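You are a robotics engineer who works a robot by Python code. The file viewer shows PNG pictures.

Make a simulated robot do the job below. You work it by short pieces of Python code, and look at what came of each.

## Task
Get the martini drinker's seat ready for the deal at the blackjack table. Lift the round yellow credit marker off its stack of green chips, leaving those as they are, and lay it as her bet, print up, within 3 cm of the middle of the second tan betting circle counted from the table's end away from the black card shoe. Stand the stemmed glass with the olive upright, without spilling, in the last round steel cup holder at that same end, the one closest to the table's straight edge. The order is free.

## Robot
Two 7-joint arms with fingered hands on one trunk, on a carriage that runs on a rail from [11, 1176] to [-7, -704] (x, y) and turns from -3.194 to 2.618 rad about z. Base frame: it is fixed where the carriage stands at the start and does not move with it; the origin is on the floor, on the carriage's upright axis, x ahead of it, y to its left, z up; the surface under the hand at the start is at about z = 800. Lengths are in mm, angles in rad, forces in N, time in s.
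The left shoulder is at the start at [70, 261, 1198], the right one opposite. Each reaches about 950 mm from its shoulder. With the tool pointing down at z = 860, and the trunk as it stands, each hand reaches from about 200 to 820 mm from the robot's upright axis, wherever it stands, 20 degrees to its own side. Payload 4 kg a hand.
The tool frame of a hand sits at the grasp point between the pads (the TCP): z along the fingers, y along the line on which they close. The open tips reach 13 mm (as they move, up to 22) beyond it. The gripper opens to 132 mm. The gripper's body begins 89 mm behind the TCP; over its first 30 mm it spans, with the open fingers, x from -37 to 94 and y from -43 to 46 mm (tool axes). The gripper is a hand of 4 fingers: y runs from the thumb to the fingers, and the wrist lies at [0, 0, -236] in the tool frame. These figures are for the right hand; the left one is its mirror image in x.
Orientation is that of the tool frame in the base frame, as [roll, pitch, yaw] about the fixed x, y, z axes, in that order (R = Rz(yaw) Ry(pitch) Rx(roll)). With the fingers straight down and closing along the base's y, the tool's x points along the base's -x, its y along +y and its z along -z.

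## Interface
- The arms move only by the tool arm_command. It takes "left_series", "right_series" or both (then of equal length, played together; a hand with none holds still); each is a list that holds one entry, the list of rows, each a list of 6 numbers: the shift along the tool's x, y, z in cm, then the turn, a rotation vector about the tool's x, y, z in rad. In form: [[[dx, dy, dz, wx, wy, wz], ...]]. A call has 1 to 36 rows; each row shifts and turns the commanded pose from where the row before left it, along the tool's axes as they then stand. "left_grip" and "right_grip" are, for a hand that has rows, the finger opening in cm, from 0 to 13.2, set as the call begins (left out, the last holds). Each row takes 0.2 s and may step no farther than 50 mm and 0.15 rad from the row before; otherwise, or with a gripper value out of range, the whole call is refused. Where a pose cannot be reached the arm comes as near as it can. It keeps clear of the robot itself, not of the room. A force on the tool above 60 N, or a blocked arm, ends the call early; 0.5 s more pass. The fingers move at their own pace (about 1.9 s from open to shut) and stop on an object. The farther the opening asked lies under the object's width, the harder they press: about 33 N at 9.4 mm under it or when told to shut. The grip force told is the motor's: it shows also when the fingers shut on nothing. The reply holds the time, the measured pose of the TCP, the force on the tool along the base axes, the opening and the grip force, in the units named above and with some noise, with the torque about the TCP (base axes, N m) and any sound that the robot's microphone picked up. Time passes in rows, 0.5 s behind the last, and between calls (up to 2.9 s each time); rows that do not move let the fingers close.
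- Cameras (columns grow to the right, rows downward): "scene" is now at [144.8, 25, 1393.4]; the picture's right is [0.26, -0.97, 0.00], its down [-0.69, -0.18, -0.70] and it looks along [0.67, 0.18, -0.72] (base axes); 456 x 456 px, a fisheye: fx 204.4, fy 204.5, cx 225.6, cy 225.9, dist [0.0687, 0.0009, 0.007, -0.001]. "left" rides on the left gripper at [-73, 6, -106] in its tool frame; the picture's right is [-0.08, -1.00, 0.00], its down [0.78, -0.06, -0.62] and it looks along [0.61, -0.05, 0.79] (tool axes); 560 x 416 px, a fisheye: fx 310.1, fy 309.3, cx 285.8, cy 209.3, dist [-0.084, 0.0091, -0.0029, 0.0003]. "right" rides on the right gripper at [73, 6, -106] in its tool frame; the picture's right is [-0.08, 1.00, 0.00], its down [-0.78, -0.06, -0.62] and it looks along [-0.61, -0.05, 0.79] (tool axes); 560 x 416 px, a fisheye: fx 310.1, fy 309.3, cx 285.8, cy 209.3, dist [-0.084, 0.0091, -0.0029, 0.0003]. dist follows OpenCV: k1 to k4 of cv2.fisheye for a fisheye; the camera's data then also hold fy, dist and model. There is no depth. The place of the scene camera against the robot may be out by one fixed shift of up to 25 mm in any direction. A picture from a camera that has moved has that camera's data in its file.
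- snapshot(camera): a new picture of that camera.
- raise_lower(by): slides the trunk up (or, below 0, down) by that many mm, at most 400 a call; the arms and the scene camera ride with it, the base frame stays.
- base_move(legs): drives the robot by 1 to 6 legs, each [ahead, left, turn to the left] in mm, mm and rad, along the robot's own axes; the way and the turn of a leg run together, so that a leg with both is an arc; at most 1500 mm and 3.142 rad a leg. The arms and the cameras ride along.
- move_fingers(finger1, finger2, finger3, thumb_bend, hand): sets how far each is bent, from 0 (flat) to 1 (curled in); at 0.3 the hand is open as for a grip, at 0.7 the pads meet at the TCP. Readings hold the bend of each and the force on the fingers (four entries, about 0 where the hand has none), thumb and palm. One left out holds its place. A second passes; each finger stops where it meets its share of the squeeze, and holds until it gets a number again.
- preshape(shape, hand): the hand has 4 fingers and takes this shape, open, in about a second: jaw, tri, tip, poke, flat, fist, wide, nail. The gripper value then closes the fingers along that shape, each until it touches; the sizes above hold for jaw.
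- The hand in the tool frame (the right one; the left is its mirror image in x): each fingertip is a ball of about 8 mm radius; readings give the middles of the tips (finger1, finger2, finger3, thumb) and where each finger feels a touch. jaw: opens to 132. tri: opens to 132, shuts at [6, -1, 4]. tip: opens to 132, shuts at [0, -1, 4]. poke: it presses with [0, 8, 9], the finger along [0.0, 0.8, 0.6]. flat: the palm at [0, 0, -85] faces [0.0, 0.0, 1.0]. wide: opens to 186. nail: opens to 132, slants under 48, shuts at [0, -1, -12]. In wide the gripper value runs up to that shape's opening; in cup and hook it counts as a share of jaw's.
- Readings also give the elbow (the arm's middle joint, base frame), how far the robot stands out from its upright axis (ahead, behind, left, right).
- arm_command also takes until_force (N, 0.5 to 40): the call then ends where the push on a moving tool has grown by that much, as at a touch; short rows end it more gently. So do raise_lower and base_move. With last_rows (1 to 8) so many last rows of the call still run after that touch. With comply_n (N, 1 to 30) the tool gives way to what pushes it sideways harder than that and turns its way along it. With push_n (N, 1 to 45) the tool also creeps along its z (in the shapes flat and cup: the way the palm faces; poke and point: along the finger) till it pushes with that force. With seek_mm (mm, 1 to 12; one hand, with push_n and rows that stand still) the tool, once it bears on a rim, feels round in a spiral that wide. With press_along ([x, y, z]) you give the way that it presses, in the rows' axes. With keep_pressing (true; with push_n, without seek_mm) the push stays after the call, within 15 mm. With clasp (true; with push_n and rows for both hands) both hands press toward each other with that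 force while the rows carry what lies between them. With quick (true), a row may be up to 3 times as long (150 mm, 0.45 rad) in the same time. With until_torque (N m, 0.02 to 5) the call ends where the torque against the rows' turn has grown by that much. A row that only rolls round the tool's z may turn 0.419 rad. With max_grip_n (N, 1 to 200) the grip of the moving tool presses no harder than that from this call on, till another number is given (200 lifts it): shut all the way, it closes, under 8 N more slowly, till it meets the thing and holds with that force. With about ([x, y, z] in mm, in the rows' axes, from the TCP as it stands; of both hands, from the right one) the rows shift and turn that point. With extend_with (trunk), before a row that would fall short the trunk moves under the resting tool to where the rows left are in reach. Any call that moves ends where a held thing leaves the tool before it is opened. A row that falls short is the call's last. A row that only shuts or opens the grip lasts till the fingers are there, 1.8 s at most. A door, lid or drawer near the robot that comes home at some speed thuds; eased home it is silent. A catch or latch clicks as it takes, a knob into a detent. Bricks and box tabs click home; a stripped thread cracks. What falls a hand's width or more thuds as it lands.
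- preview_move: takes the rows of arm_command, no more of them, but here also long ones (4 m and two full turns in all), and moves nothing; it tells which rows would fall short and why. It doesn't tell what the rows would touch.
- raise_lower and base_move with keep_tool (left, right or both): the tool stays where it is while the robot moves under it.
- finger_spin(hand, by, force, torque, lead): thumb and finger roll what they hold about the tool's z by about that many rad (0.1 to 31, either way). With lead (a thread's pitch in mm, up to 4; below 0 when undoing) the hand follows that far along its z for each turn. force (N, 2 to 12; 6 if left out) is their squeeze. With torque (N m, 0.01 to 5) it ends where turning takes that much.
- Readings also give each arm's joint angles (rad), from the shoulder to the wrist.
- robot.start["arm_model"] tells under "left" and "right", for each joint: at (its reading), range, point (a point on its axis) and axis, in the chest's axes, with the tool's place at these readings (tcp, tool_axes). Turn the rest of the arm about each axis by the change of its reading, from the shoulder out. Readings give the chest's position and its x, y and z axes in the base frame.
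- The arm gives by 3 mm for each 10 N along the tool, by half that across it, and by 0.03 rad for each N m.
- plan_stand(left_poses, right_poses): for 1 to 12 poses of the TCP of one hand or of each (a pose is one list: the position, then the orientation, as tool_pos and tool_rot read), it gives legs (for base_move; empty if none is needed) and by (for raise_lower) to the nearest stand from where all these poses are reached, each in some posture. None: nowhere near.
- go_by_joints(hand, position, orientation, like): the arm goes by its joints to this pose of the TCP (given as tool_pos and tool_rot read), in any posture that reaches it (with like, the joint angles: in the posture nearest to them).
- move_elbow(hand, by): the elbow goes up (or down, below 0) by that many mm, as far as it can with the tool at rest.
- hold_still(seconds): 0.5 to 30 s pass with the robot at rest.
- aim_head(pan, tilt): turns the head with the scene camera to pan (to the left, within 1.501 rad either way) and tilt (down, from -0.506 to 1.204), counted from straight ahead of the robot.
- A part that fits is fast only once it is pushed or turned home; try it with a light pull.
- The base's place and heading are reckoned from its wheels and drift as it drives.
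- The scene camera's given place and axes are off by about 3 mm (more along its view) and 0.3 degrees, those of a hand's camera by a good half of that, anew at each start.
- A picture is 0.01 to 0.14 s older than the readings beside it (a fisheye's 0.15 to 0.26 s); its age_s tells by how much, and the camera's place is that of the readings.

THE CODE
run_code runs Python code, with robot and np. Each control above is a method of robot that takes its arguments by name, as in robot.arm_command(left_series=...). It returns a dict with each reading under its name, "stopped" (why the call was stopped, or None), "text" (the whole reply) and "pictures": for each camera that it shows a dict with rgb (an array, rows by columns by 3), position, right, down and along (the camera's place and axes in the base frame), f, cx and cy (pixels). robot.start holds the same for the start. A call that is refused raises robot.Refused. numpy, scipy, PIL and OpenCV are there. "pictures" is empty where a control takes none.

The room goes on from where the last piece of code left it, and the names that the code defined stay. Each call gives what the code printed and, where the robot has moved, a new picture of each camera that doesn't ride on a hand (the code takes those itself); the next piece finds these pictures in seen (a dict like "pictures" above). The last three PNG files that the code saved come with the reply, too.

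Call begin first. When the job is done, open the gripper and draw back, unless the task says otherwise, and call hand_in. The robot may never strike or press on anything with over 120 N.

Request:
begin()

```text
The code runs in /workdir/runs/start0.
time_s: 0.0
left_tool_pos: [591.4, 244.9, 1046.8]
left_tool_rot: [3.141, 0.001, -3.141]
left_wrist_force: [-0.3, 0.0, -0.4]
left_moment: [0.0, -0.01, -0.03]
left_gripper_width: 132.1
left_grasp_force: 0.1
left_shape: jaw
left_bend: [0.3, 0.3, 0.3, 0.3]
left_finger forces: [0.1, 0.0, 0.0, 0.0, 0.0, 0.1]
left_fingertips: [[-22.9, 74.3, 4.9], [-0.2, 74.1, 4.5], [22.1, 74.2, 5.0], [-0.5, -75.7, 4.0]]
left_joint angles: [1.588, 0.714, -1.351, 1.433, -1.59, 1.801, -0.852]
left_elbow: [372.4, 482.0, 1207.8]
right_tool_pos: [633.7, -218.5, 1099.8]
right_tool_rot: [-3.142, -0.002, 3.141]
right_wrist_force: [0.0, -0.4, 0.1]
right_moment: [-0.03, 0.0, 0.02]
right_gripper_width: 131.7
right_grasp_force: 0.1
right_shape: jaw
right_bend: [0.3, 0.3, 0.3, 0.3]
right_finger forces: [0.1, 0.0, 0.1, 0.0, 0.1, 0.0]
right_fingertips: [[23.2, 74.3, 5.6], [-0.1, 74.1, 6.1], [-23.3, 74.0, 5.3], [0.3, -75.0, 3.9]]
right_joint angles: [1.524, 0.552, -1.108, 1.621, 1.55, -2.011, -0.515]
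right_elbow: [403.7, -431.0, 1195.4]
trunk travel left (down, up): [-675.0, 265.0]
robot x, y, heading: [0.2, -0.9, -0.003]
stands out: [692.0, 218.0, 1387.0, 915.0]
chest position: [-0.7, -0.2, 1197.6]
chest axes: [[1.0, 0.0, 0.0], [0.0, 1.0, 0.0], [0.0, 0.0, 1.0]]
head pan, tilt: [0.258, 0.801]
at 0 s; pictures: scene
```

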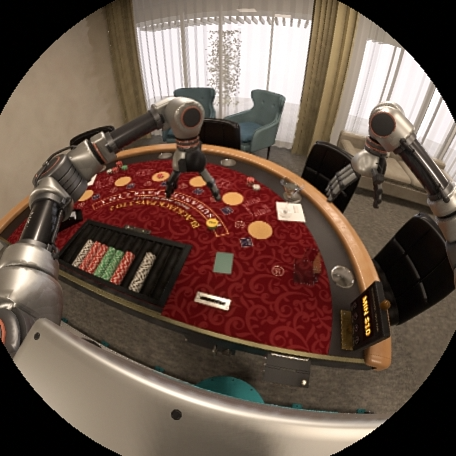

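```python
from PIL import Image
import cv2, os
print(robot.start.keys())
sc = robot.start['pictures']['scene']
print({k:v for k,v in sc.items() if k!='rgb'})
def save(img,name,scale=1,crop=None):
    if isinstance(img,dict): img=img['rgb']
    im=Image.fromarray(np.asarray(img).astype(np.uint8))
    if crop: im=im.crop(crop)
    if scale!=1: im=im.resize((int(im.width*scale),int(im.height*scale)),Image.BICUBIC)
    im.save(name)
save(sc,'scene0.png',2.5)
l=robot.snapshot(camera='left'); r=robot.snapshot(camera='right')
print(l.keys()); print(l['text'])
save(l['pictures']['left'],'l0.png',2); save(r['pictures']['right'],'r0.png',2)
print(robot.start['arm_model'])
```

```text
dict_keys(['stopped', 'text', 'time_s', 'left_tool_pos', 'left_tool_rot', 'left_wrist_force', 'left_moment', 'left_gripper_width', 'left_grasp_force', 'left_shape', 'left_bend', 'left_finger forces', 'left_fingertips', 'left_joint angles', 'left_elbow', 'right_tool_pos', 'right_tool_rot', 'right_wrist_force', 'right_moment', 'right_gripper_width', 'right_grasp_force', 'right_shape', 'right_bend', 'right_finger forces', 'right_fingertips', 'right_joint angles', 'right_elbow', 'trunk travel left (down, up)', 'robot x, y, heading', 'stands out', 'chest position', 'chest axes', 'head pan, tilt', 'pictures', 'arm_model'])
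{'position': array([ 144.8,   25. , 1393.4]), 'right': array([ 0.2555, -0.9668,  0.    ]), 'down': array([-0.6938, -0.1834, -0.6965]), 'along': array([ 0.6734,  0.178 , -0.7176]), 'f': 204.4, 'cx': 225.6, 'cy': 225.9, 'fy': 204.5, 'dist': array([ 0.0687,  0.0009,  0.007 , -0.001 ]), 'model': 'fisheye', 'age_s': 0.172}
dict_keys(['stopped', 'text', 'taken', 'pictures'])
taken
{'left': {'at': [1.58755, 0.71367, -1.35106, 1.43344, -1.58982, 1.80101, -0.85224], 'range': [[-1.15192, 2.96706], [-0.40143, 2.56563], [-2.56563, 2.56563], [0.03491, 2.51327], [-2.86234, 2.86234], [-2.00713, 2.00713], [-3.00197, 3.00197]], 'point': [[70.0, 187.9, 0.0], [70.0, 261.0, 0.0], [154.5, 334.2, 1.4], [371.5, 481.8, 11.9], [469.7, 437.5, 35.4], [591.7, 244.7, 86.7], [591.7, 244.7, 31.7]], 'axis': [[0.0, -1.0, 0.0], [-0.0167, 0.0, 0.9999], [-0.7559, -0.6546, -0.0126], [0.159, -0.1648, -0.9734], [-0.7327, 0.6412, -0.2282], [0.6586, 0.7525, -0.0004], [0.0002, 0.0003, 1.0]], 'slides': [False, False, False, False, False, False, False], 'tcp': [591.7, 244.6, -149.6], 'tool_axes': [[-1.0, 0.0005, 0.0002], [0.0005, 1.0, -0.0003], [-0.0002, -0.0003, -1.0]]}, 'right': {'at': [1.52367, 0.55187, -1.10811, 1.62124, 1.55003, -2.0101, -0.5154], 'range': [[-1.15192, 2.96706], [-0.40143, 2.56563], [-2.56563, 2.56563], [0.03491, 2.51327], [-2.86234, 2.86234], [-2.00713, 2.00713], [-3.00197, 3.00197]], 'point': [[70.0, -188.0, 0.0], [70.0, -261.1, 0.0], [165.1, -319.7, -4.5], [402.3, -432.5, -1.7], [476.8, -364.4, 42.7], [633.4, -219.4, 138.2], [633.4, -219.4, 83.2]], 'axis': [[0.0, -1.0, 0.0], [-0.0472, 0.0, -0.9989], [0.8506, -0.5242, -0.0402], [-0.1915, -0.3802, 0.9049], [0.4461, 0.7875, 0.4253], [0.8701, -0.4929, 0.0], [0.0, 0.0, -1.0]], 'slides': [False, False, False, False, False, False, False], 'tcp': [633.4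, -219.4, -98.1], 'tool_axes': [[-1.0, -0.0001, 0.0], [-0.0001, 1.0, 0.0], [0.0, 0.0, -1.0]]}}
at 0 s; pictures: scene0.png, l0.png, r0.png
```

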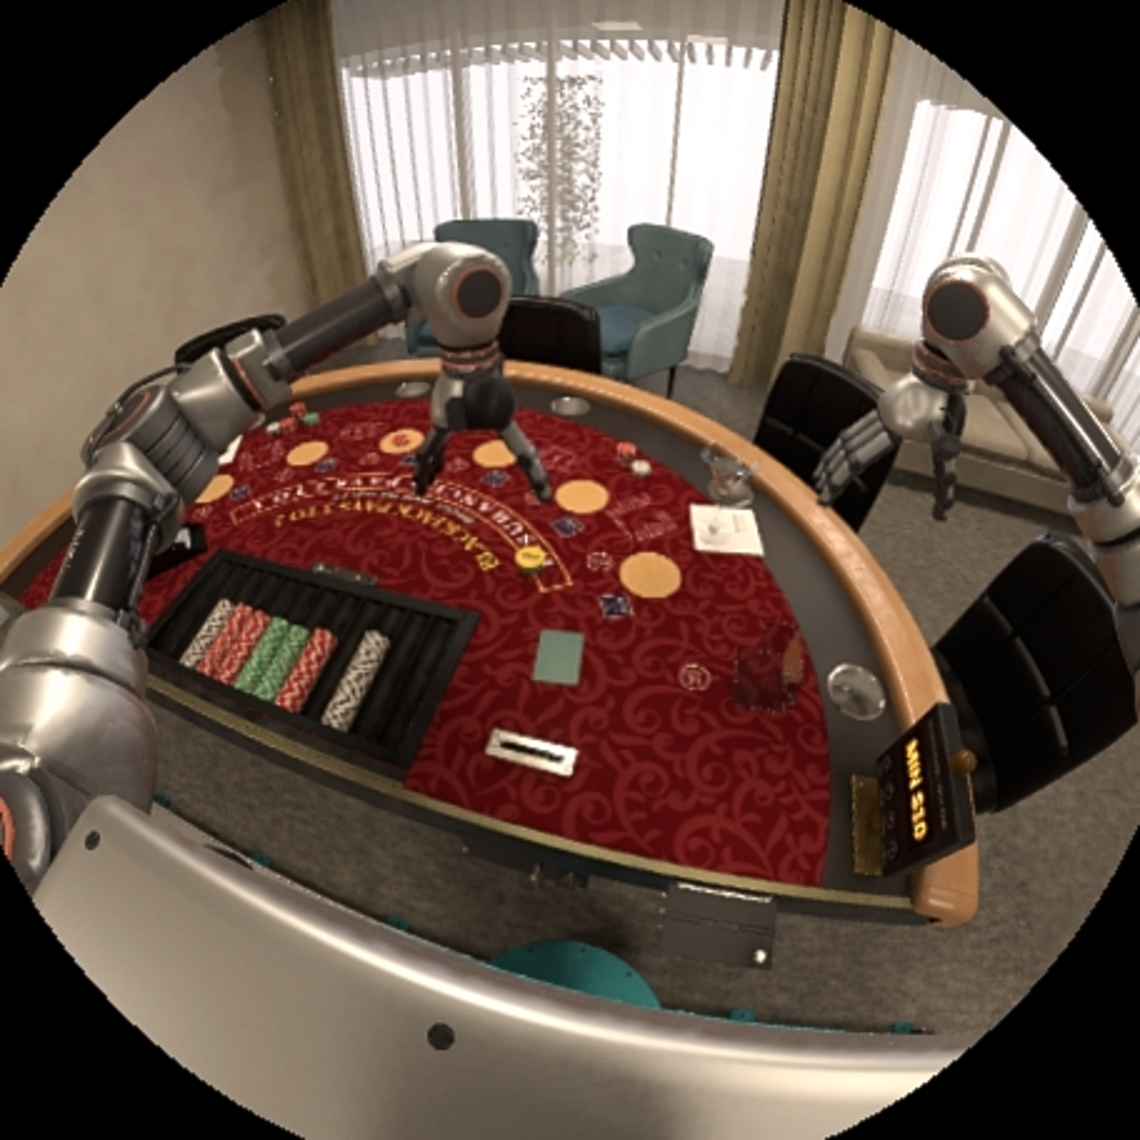

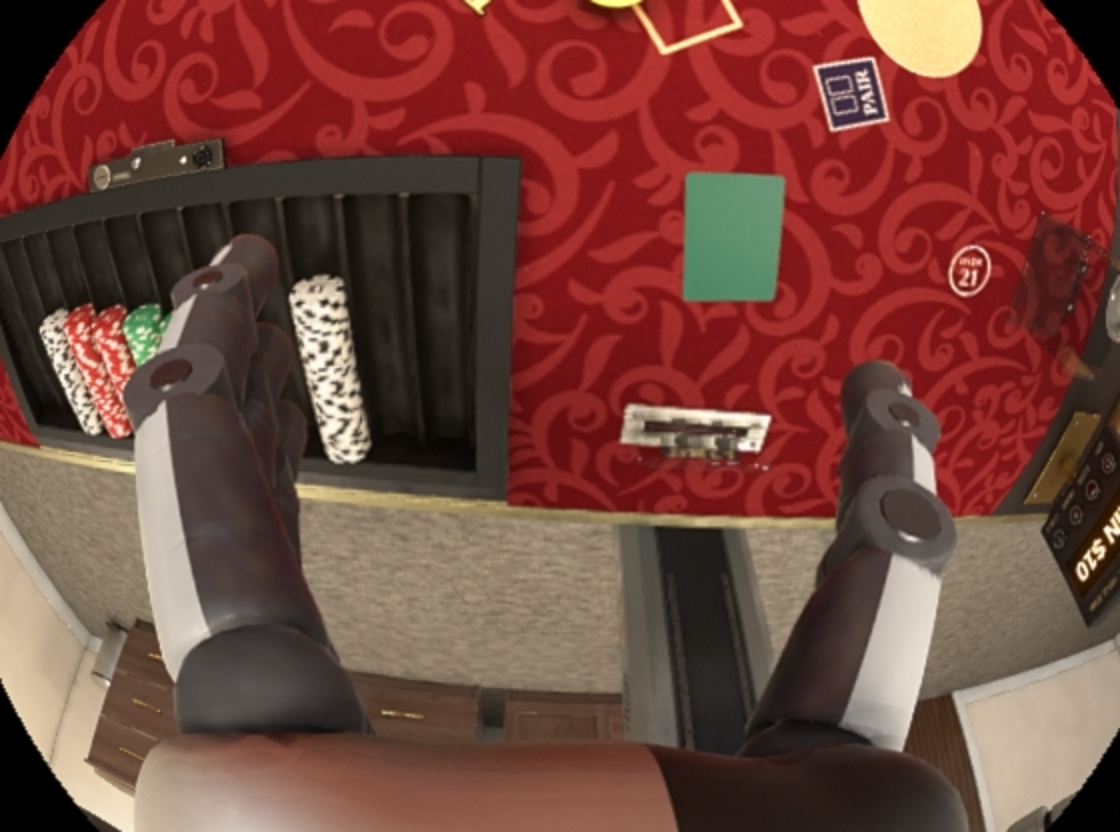

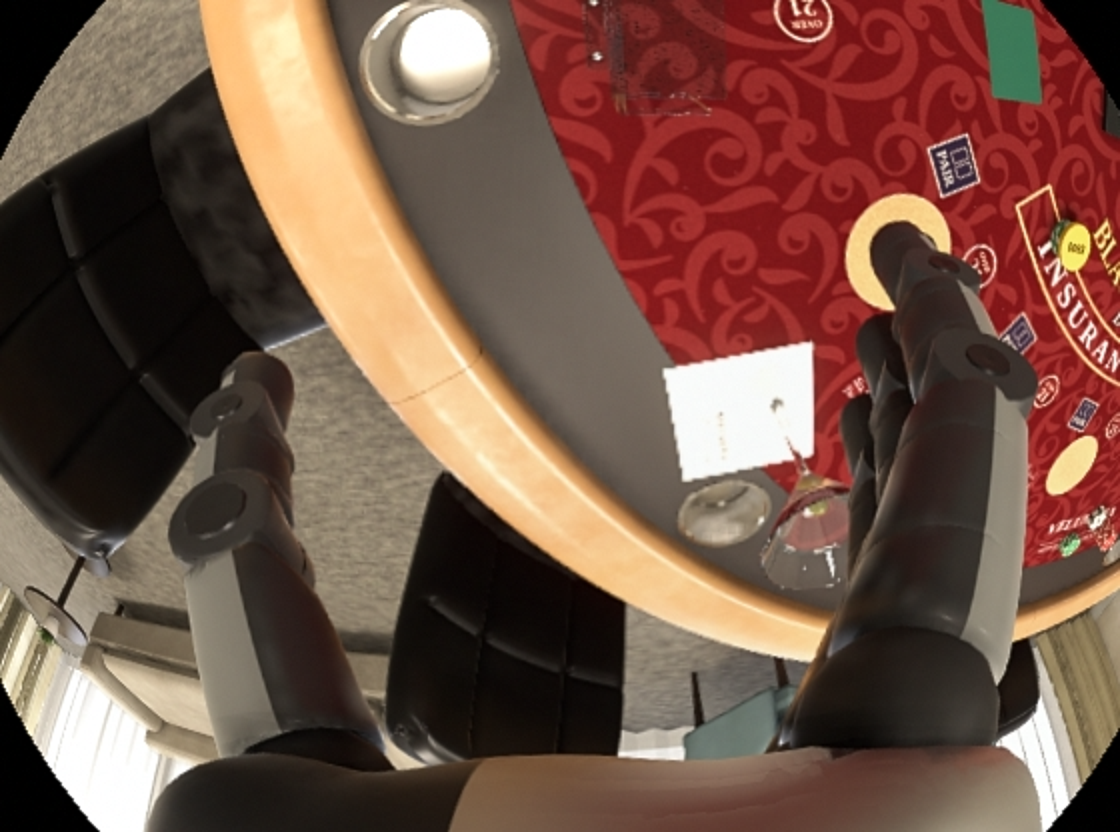

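```python
from scipy.spatial.transform import Rotation as Rot
def ray(p,u,v):
    K=np.array([[p['f'],0,p['cx']],[0,p['fy'],p['cy']],[0,0,1.]])
    x=(u-p['cx'])/p['f']; y=(v-p['cy'])/p['fy']
    td=np.hypot(x,y); k=p['dist']; th=td
    for i in range(30):
        f=th*(1+k[0]*th**2+k[1]*th**4+k[2]*th**6+k[3]*th**8)-td
        df=1+3*k[0]*th**2+5*k[1]*th**4+7*k[2]*th**6+9*k[3]*th**8
        th-=f/df
    s=np.sin(th)/td if td>1e-9 else 1
    d=np.array(p['right'])*x*s+np.array(p['down'])*y*s+np.array(p['along'])*np.cos(th)
    return np.array(p['position'],float),d/np.linalg.norm(d)
def onz(p,u,v,z):
    o,d=ray(p,u,v); return o+d*(z-o[2])/d[2]
def proj(p,X):
    X=np.atleast_2d(np.array(X,float))-np.array(p['position'])
    x=X@np.array(p['right']); y=X@np.array(p['down']); z=X@np.array(p['along'])
    r=np.hypot(x,y); th=np.arctan2(r,z); k=p['dist']
    td=th*(1+k[0]*th**2+k[1]*th**4+k[2]*th**6+k[3]*th**8)
    s=td/np.maximum(r,1e-9)
    return np.stack([p['cx']+p['f']*x*s,p['cy']+p['fy']*y*s],1)
def tri(obs):
    A=np.zeros((3,3));b=np.zeros(3);rs=[]
    for p,u,v in obs:
        o,d=ray(p,u,v);M=np.eye(3)-np.outer(d,d);A+=M;b+=M@o;rs.append((o,M))
    X=np.linalg.solve(A,b)
    return X,[round(float(np.linalg.norm(M@(X-o))),1) for o,M in rs]
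np.set_printoptions(precision=1,suppress=True)
L0=l['pictures']['left'];R0=r['pictures']['right'];S0=sc
print('marker',tri([(S0,531/2.5,557/2.5),(R0,1075/2,246/2)]))
print('card centre',tri([(S0,558/2.5,657/2.5),(L0,733/2,237/2),(R0,1012/2,52/2)]))
print('pair',tri([(S0,617/2.5,605/2.5),(L0,851/2,94/2),(R0,953/2,165/2)]))
print('21',tri([(S0,695/2.5,677/2.5),(L0,969/2,271/2),(R0,803/2,14/2)]))
print('holder',tri([(S0,857/2.5,690/2.5),(R0,430/2,62/2)]))
print('glass foot',tri([(S0,713/2.5,528/2.5),(R0,777/2,405/2)]))
for n,(u,v) in dict(c1=(650,574),c2=(582,496),c3=(495,454),c4=(401,441),c5=(307,453),holder=(857,690),h2=(730,490),h3=(571,405),sign=(945,705),sign2=(975,840)).items(): print(n,onz(S0,u/2.5,v/2.5,800))
save(S0,'s_crop.png',6,(200,160,400,360))
```

```text
marker (array([692.5, 225.9, 821.3]), [6.2, 6.2])
card centre (array([534.8, 138.5, 794.2]), [4.0, 1.7, 3.9])
pair (array([649. ,  76.7, 794.6]), [4.3, 0.7, 4.0])
21 (array([546.6, -56.8, 794.5]), [1.9, 1.5, 1.4])
holder (array([ 577.2, -306.7,  785.5]), [3.2, 3.2])
glass foot (array([877.4, -60.9, 790.2]), [5.6, 5.6])
c1 [716.9  33.7 800. ]
c2 [883.6 185.4 800. ]
c3 [977.2 394.5 800. ]
c4 [981.7 623.9 800. ]
c5 [895.6 831.3 800. ]
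holder [ 567.8 -295.6  800. ]
h2 [982.5 -90.6 800. ]
h3 [1225.   293.1  800. ]
sign [ 566.7 -444.5  800. ]
sign2 [ 363.6 -458.   800. ]
at 0 s; pictures: s_crop.png
```

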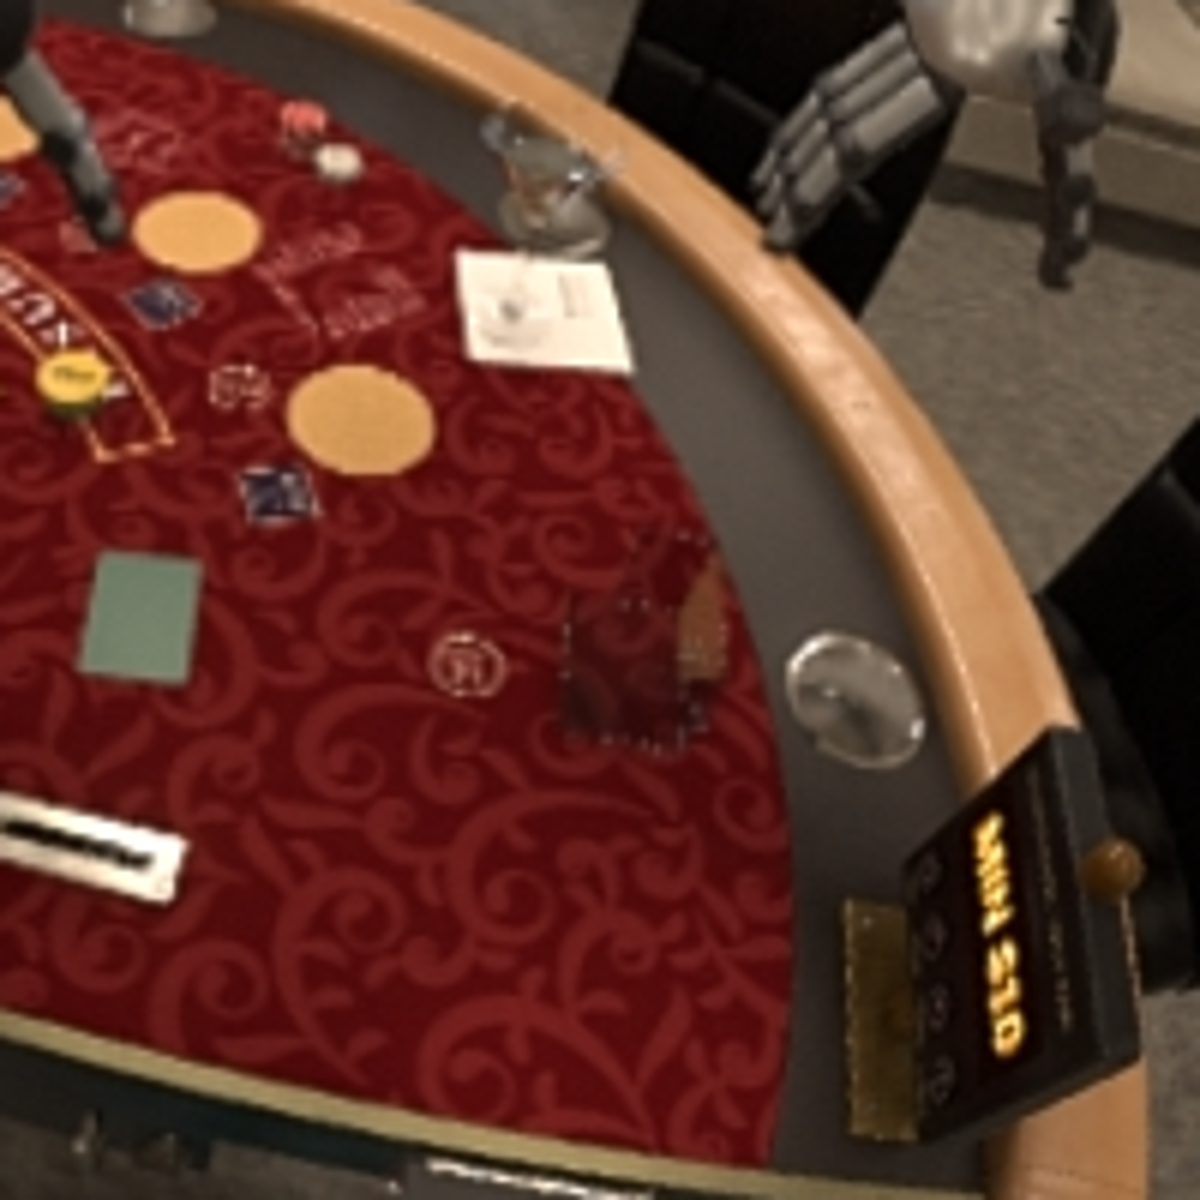

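```python
a=robot.aim_head(pan=0.9,tilt=0.7); print(a['text']); 
S1=robot.snapshot(camera='scene')['pictures']['scene']; save(S1,'s1.png',2.5)
a=robot.aim_head(pan=-0.25,tilt=0.7)
S2=robot.snapshot(camera='scene')['pictures']['scene']; save(S2,'s2.png',2.5)
```

```text
time_s: 1.4
left_tool_pos: [591.5, 244.8, 1046.8]
left_tool_rot: [3.141, 0.001, -3.141]
left_wrist_force: [0.2, 0.1, 0.0]
left_moment: [0.0, 0.02, 0.02]
left_gripper_width: 132.1
left_grasp_force: 0.0
left_shape: jaw
left_bend: [0.3, 0.3, 0.3, 0.3]
left_finger forces: [0.0, 0.1, 0.0, 0.0, 0.0, 0.0]
left_fingertips: [[-22.9, 74.3, 4.9], [-0.2, 74.1, 4.5], [22.1, 74.2, 5.0], [-0.5, -75.7, 4.0]]
left_joint angles: [1.588, 0.714, -1.351, 1.433, -1.59, 1.801, -0.852]
left_elbow: [372.4, 482.0, 1207.8]
right_tool_pos: [633.7, -218.5, 1099.8]
right_tool_rot: [-3.142, -0.002, 3.141]
right_wrist_force: [0.5, -0.1, 0.3]
right_moment: [-0.02, 0.0, -0.02]
right_gripper_width: 131.7
right_grasp_force: 0.1
right_shape: jaw
right_bend: [0.3, 0.3, 0.3, 0.3]
right_finger forces: [0.0, 0.0, 0.0, 0.0, 0.0, 0.0]
right_fingertips: [[23.2, 74.3, 5.6], [-0.1, 74.1, 6.1], [-23.3, 74.0, 5.3], [0.3, -75.0, 3.9]]
right_joint angles: [1.524, 0.552, -1.108, 1.621, 1.55, -2.011, -0.515]
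right_elbow: [403.7, -431.0, 1195.4]
trunk travel left (down, up): [-675.0, 265.0]
robot x, y, heading: [0.2, -0.9, -0.003]
stands out: [692.0, 218.0, 1387.0, 915.0]
chest position: [-0.7, -0.2, 1197.6]
chest axes: [[1.0, 0.0, 0.0], [0.0, 1.0, 0.0], [0.0, 0.0, 1.0]]
head pan, tilt: [0.899, 0.702]
at 3 s; pictures: scene, s1.png, s2.png
```

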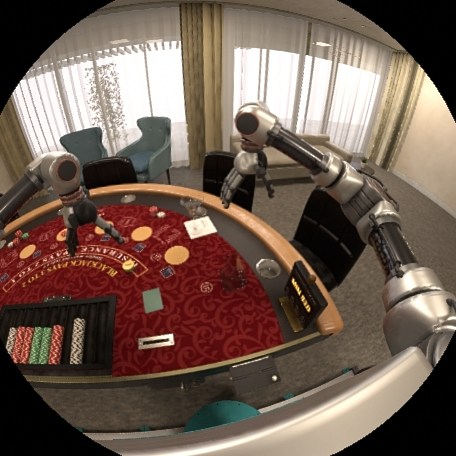

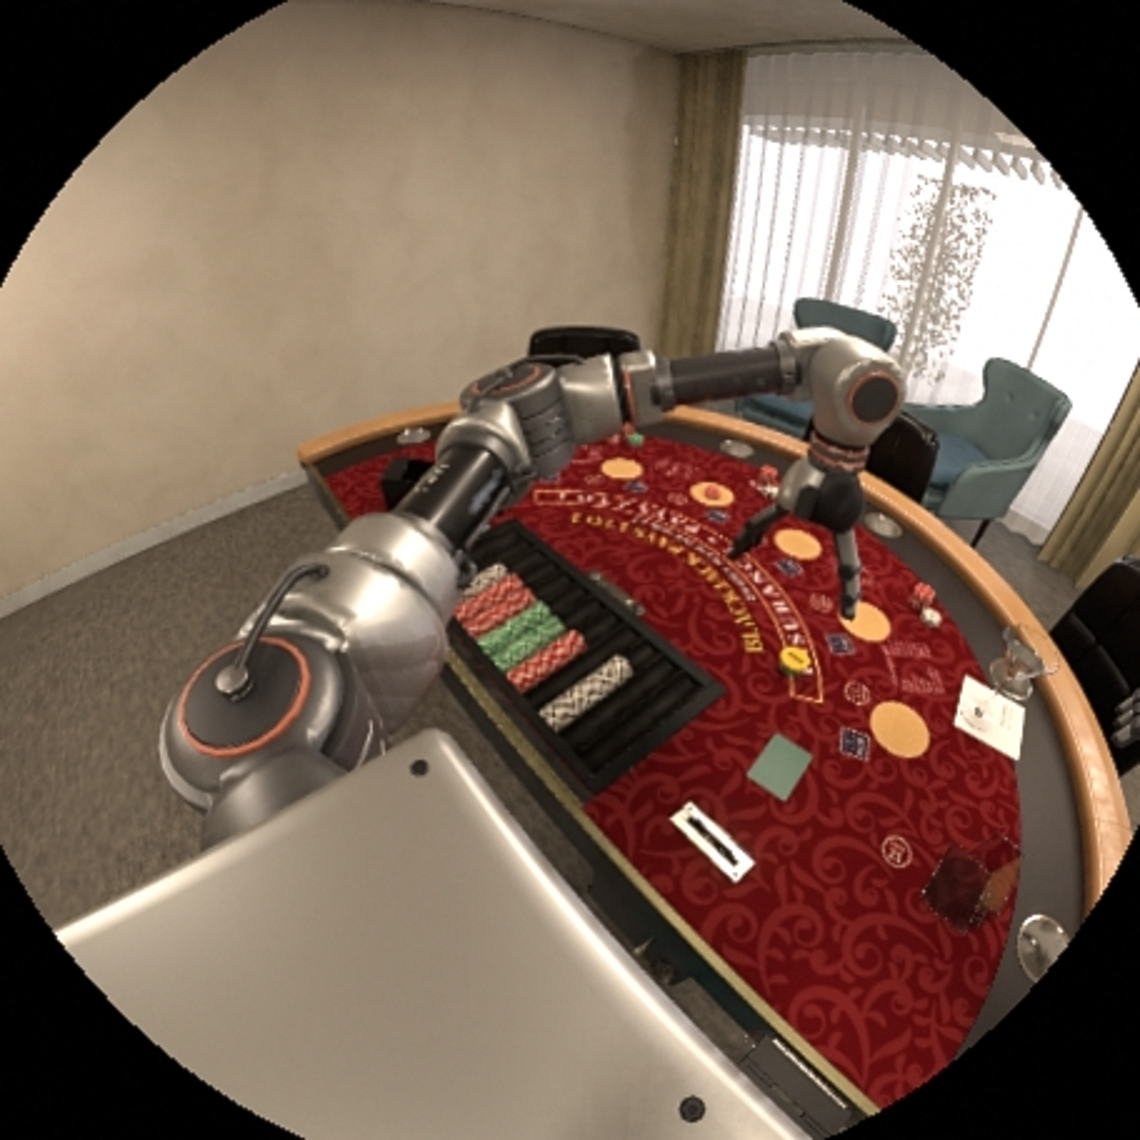

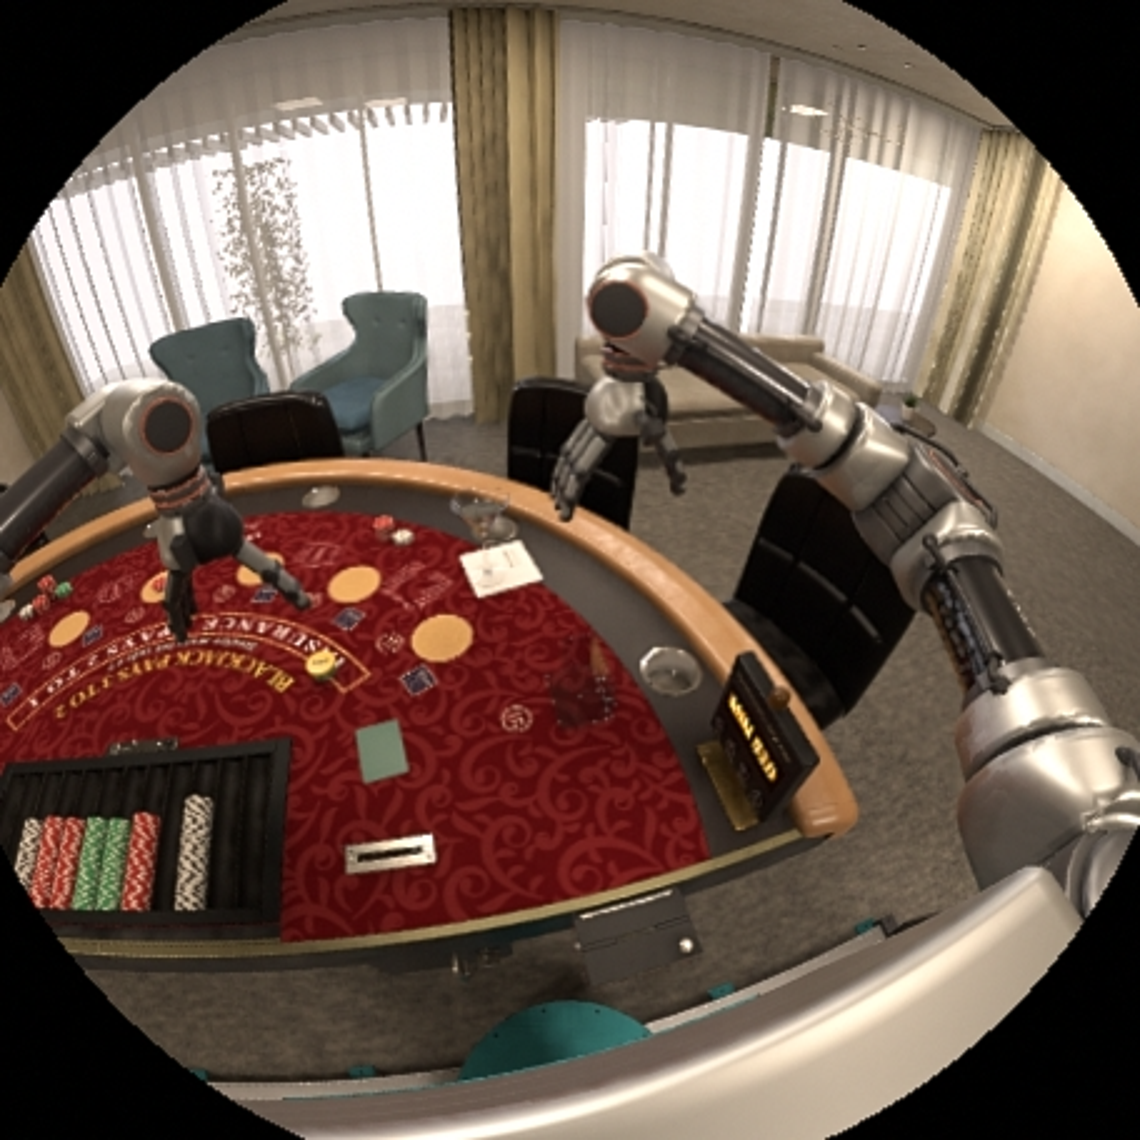

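```python
last={'r':a}
def upd(res):
    if 'left_tool_pos' in res: last['r']=res
    return res
def pose(h):
    r=last['r']; return np.array(r[h+'_tool_pos'],float), Rot.from_euler('xyz',r[h+'_tool_rot']).as_matrix()
def mkrows(p0,R0,p1,R1,step=40,astep=0.12,n=None,ease=False):
    rv=Rot.from_matrix(R0.T@R1).as_rotvec(); d=np.array(p1,float)-p0
    if n is None: n=max(1,int(np.ceil(max(np.linalg.norm(d)/step,np.linalg.norm(rv)/astep)*(1.55 if ease else 1))))
    s=np.linspace(0,1,n+1)
    if ease: s=3*s**2-2*s**3
    rows=[]
    for i in range(n):
        Ri=R0@Rot.from_rotvec(rv*s[i]).as_matrix()
        ds=s[i+1]-s[i]
        rows.append([float(x) for x in list(Ri.T@d*ds/10)+list(rv*ds)])
    return rows
def brief(res,h):
    np.set_printoptions(precision=3,suppress=True)
    print(h,'t',res.get('time_s'),'stop:',res['stopped'],'pos',res[h+'_tool_pos'],'rot',res[h+'_tool_rot'],'F',res[h+'_wrist_force'],'M',res[h+'_moment'],'w',res[h+'_gripper_width'],'g',res[h+'_grasp_force'],'ff',res[h+'_finger forces'],'q',res[h+'_joint angles'],'elb',res[h+'_elbow'])
    np.set_printoptions(precision=1,suppress=True)
    known=('time_s','left_','right_','trunk travel','robot x','stands out','chest ','head pan')
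    for ln in res['text'].split('\n'):
        if not ln.startswith(known): print('   >>',ln)
def move(h,p,R=None,step=40,astep=0.12,n=None,ease=False,grip=None,quiet=False,**kw):
    p0,R0=pose(h)
    if R is None: R=R0
    rows=mkrows(p0,R0,p,R,step,astep,n,ease)
    for i in range(0,len(rows),36):
        args={h+'_series':[rows[i:i+36]]}
        if grip is not None: args[h+'_grip']=grip
        res=upd(robot.arm_command(**args,**kw))
        if res['stopped']: break
    if not quiet or res['stopped']: brief(res,h)
    return res
def prev(h,wps):
    p0,R0=pose(h); rows=[]
    for p,R in wps:
        rows+=mkrows(p0,R0,p,R,n=1); p0,R0=np.array(p,float),R
    res=robot.preview_move(**{h+'_series':[rows]}); print(res['text']); return res
def Rdown(yaw=0):  # yaw 0: tool y along +y, tool x along -x
    return Rot.from_euler('z',yaw).as_matrix()@np.diag([-1.,1,-1])
def snap(c,name=None,scale=2,crop=None):
    p=robot.snapshot(camera=c)['pictures'][c]
    if name: save(p,name,scale,crop)
    return p
def eul(R): return [float(x) for x in Rot.from_matrix(R).as_euler('xyz')]
upd(robot.aim_head(pan=0.1,tilt=0.75))
prev('left',[([720,226,930],Rdown(0))])
move('left',[720,226,930],Rdown(0))
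L1=snap('left','l1.png')
```

```text
every row is in reach
left fingertips at the last pose, as now bent (base frame): [[743.0, 300.0, 926.0], [720.0, 300.0, 926.0], [697.0, 300.0, 926.0], [720.0, 150.0, 927.0]]
left t 5.9 stop: None pos [718.6, 224.3, 930.8] rot [-3.142, -0.006, 3.14] F [0.1, -1.2, 0.1] M [-0.01, -0.02, -0.02] w 132.1 g 0.0 ff [0.0, 0.1, 0.0, 0.0, 0.1, 0.1] q [1.47, 0.396, -1.414, 0.778, -1.717, 1.592, -1.199] elb [422.1, 376.9, 1167.9]
   >> left joints allow a turn about the tool's z of: [1.745, -4.189]
at 6 s; pictures: scene, l1.png
```

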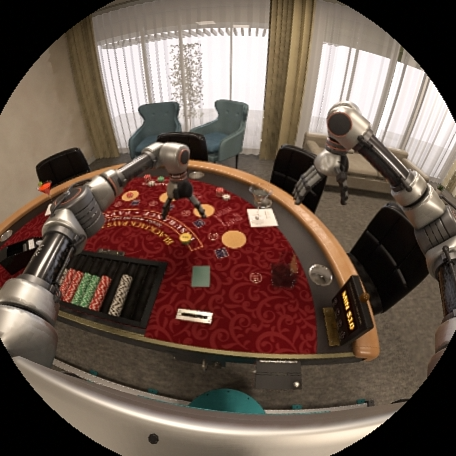

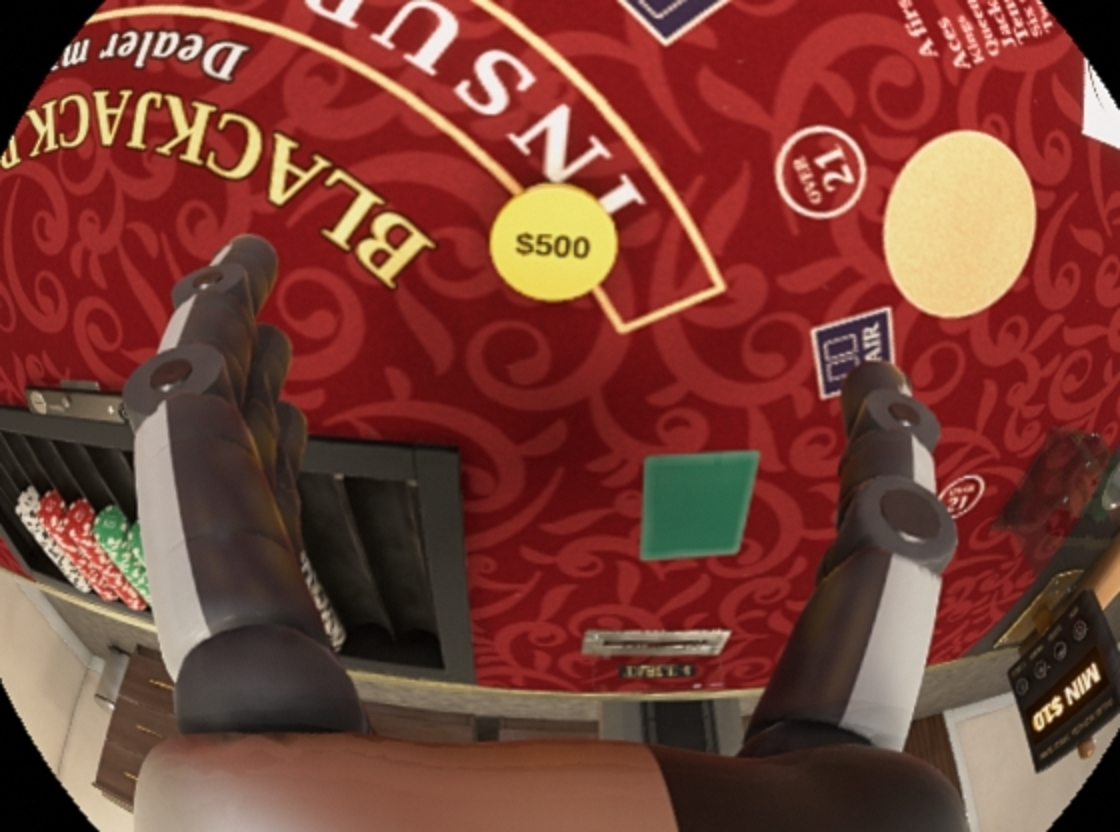

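```python
prev('right',[([700,-90,1030],Rdown(0))])
move('right',[700,-90,1030],Rdown(0))
R1=snap('right','r1.png')
```

```text
every row is in reach
right fingertips at the last pose, as now bent (base frame): [[677.0, -17.0, 1025.0], [700.0, -17.0, 1025.0], [723.0, -17.0, 1025.0], [700.0, -166.0, 1026.0]]
right t 7.4 stop: None pos [699.4, -90.4, 1028.4] rot [-3.141, -0.004, 3.141] F [-0.4, -0.4, -0.8] M [-0.01, 0.02, -0.01] w 131.7 g 0.0 ff [0.1, 0.1, 0.0, 0.0, 0.0, 0.1] q [1.623, 0.216, -1.456, 1.201, 1.574, -1.71, -0.581] elb [441.8, -311.5, 1218.2]
   >> right joints allow a turn about the tool's z of: [3.491, -2.269]
at 7 s; pictures: scene, r1.png
```

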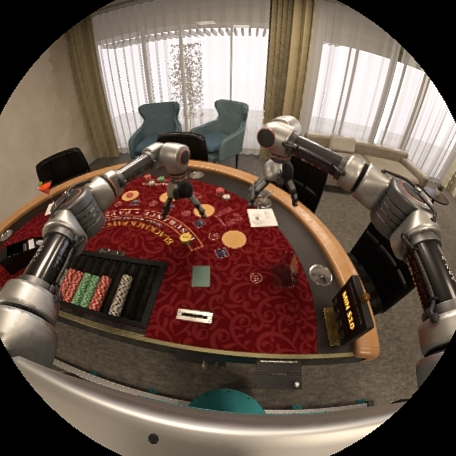

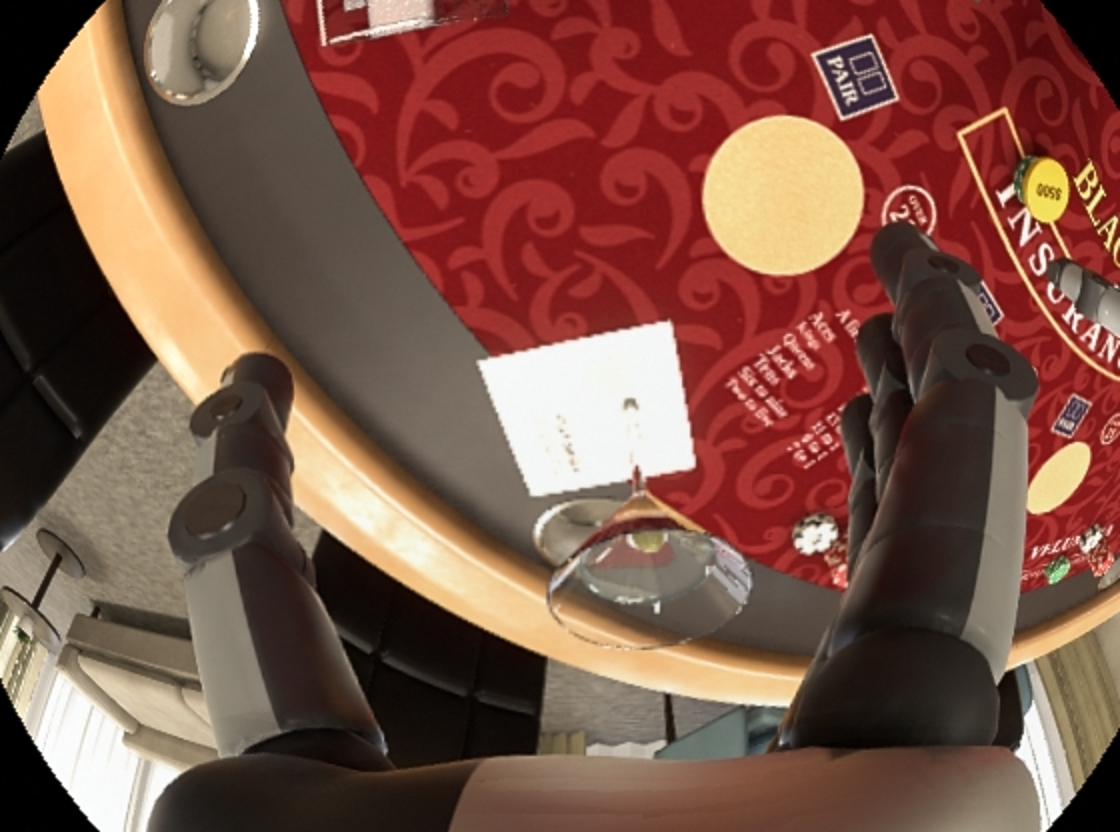

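```python
print('marker',tri([(L1,553/2,241.5/2),(R1,1047/2,189/2),(R0,1075/2,246/2)]))
print('pair',tri([(L0,851/2,94/2),(R0,953/2,165/2),(R1,855/2,76/2)]))
print('c1',tri([(L1,960/2,223/2),(R1,783/2,194/2)]))
print('foot',tri([(R1,630/2,403/2),(R0,777/2,405/2)]))
print('olive',tri([(R1,648/2,540/2),(R0,819/2,507/2)]))
print('holder',tri([(R1,201/2,40/2),(R0,430/2,62/2)]))
save(R1,'a.png',6,(230,150,400,340))
save(R1,'b.png',12,(490,60,560,130))
save(R0,'c.png',5,(150,0,380,100))
```

```text
marker (array([700.6, 232.8, 818.3]), [3.9, 0.8, 3.7])
pair (array([650.9,  77.6, 796.8]), [1.3, 1.6, 2.4])
c1 (array([734.5,  32.9, 789.1]), [0.1, 0.1])
foot (array([863.4, -66.9, 816.9]), [0.6, 0.6])
olive (array([862.6, -65.8, 934.1]), [0.2, 0.2])
holder (array([ 577.8, -308.3,  796.3]), [2.5, 2.5])
at 7 s; pictures: a.png, b.png, c.png
```

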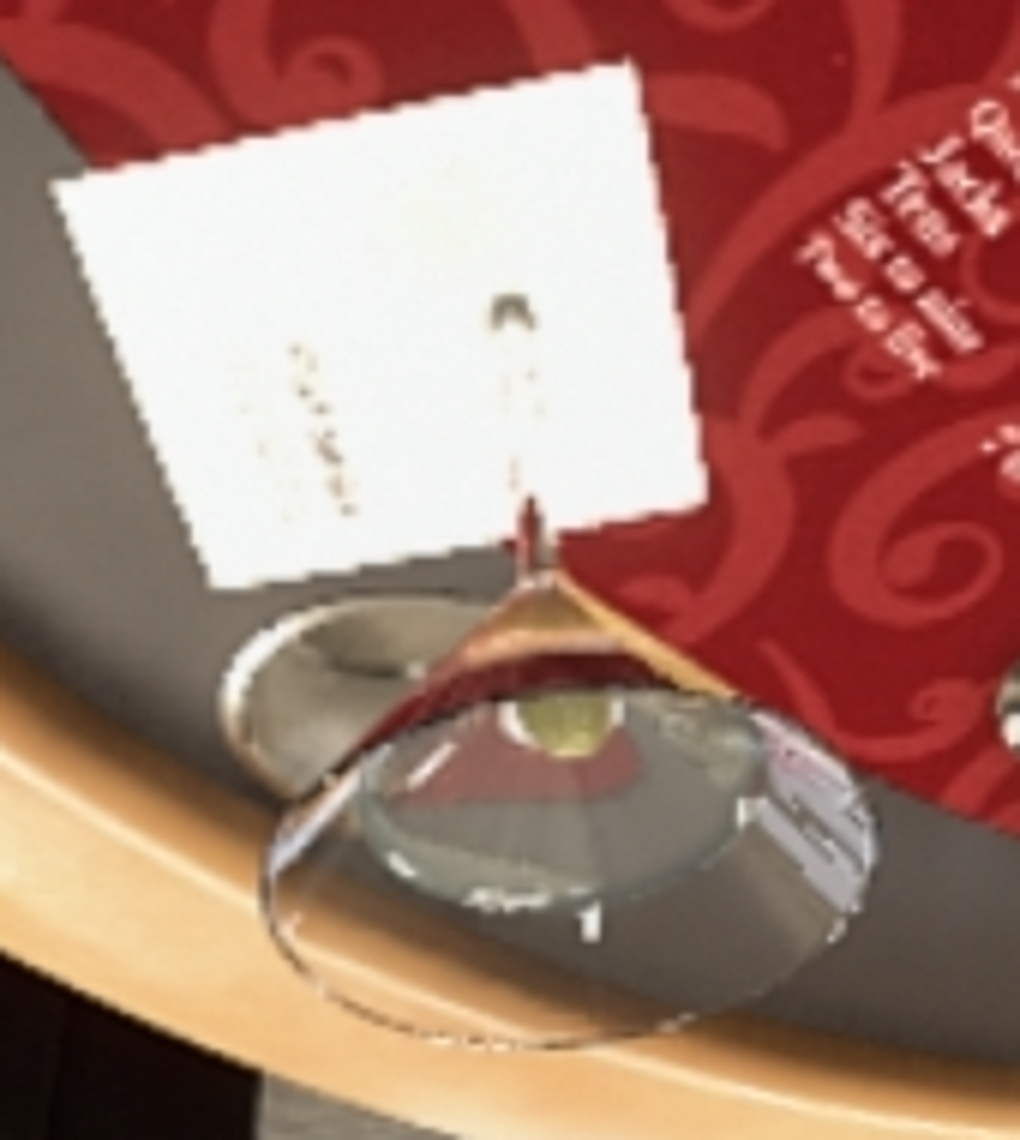

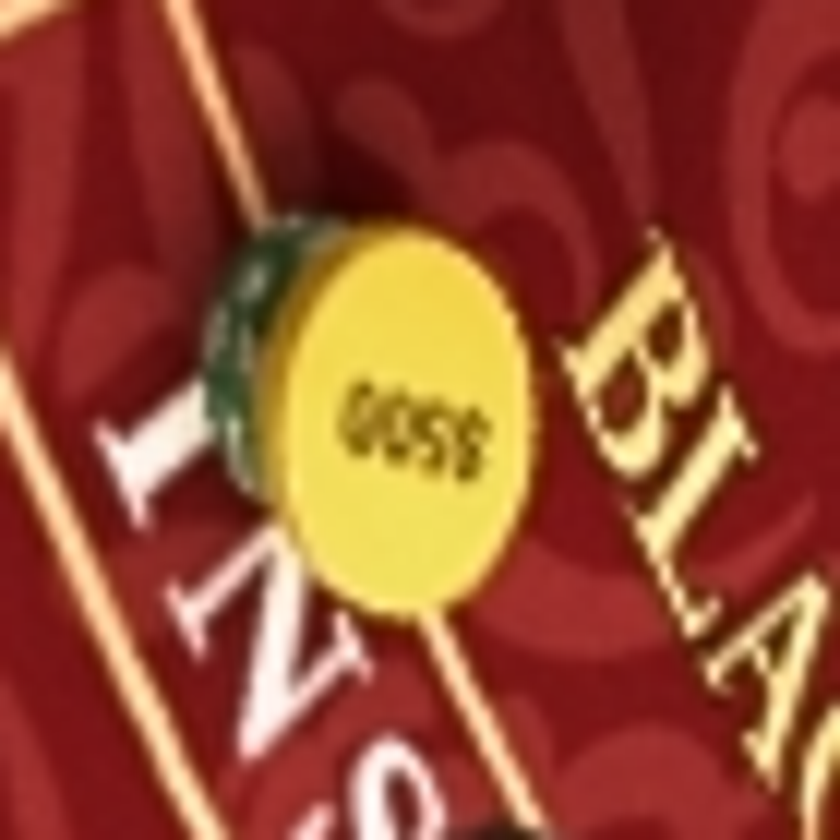

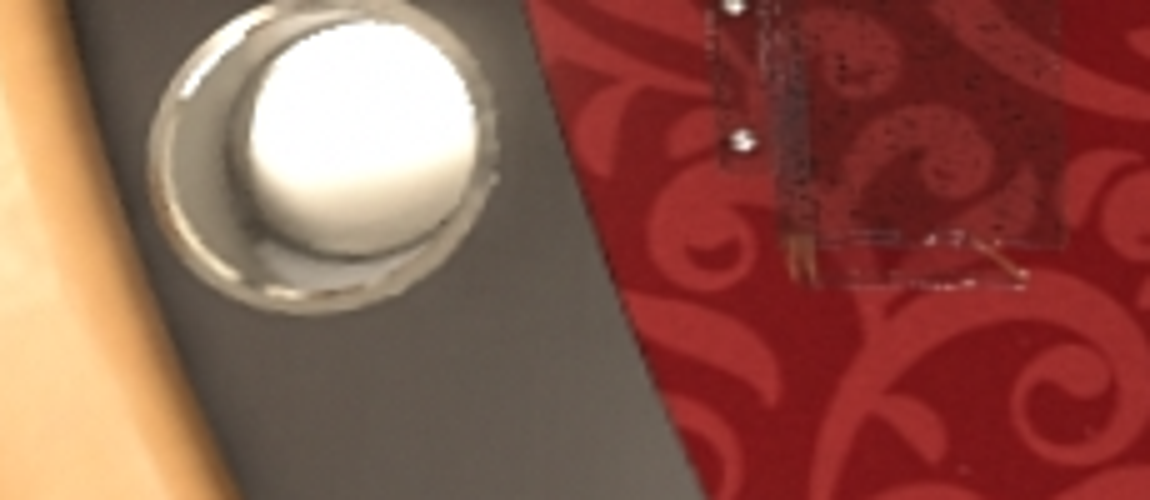

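```python
move('right',[760,-60,1060],Rdown(0))
R2=snap('right','r2.png')
move('right',[600,-200,1050],Rdown(0),quiet=True)
move('right',[520,-300,1050],Rdown(0))
R3=snap('right','r3.png')
```

```text
right t 8.4 stop: None pos [753.6, -65.0, 1055.6] rot [3.139, 0.006, 3.141] F [-0.2, -0.1, 0.1] M [-0.01, 0.02, -0.01] w 131.7 g 0.1 ff [0.0, 0.0, 0.0, 0.0, 0.0, 0.1] q [1.693, -0.161, -1.459, 0.44, 1.536, -1.714, -0.965] elb [429.0, -173.2, 1244.5]
   >> right hand out of reach, approached as far as the arm can: row 2 (row 2: the arm is stretched; short by 8.0 mm and 0.0 rad)
   >> right joints allow a turn about the tool's z of: [4.014, -2.094]
right t 11.5 stop: None pos [520.0, -300.1, 1049.3] rot [3.142, 0.001, -3.137] F [0.4, -0.3, 0.5] M [-0.02, 0.01, 0.0] w 131.7 g 0.0 ff [0.0, 0.1, 0.0, 0.1, 0.0, 0.0] q [1.611, 0.986, -1.356, 2.117, 1.721, -1.772, -0.426] elb [303.4, -553.5, 1216.7]
   >> right joints allow a turn about the tool's z of: [3.491, -2.443]
at 11 s; pictures: scene, r2.png, r3.png
```

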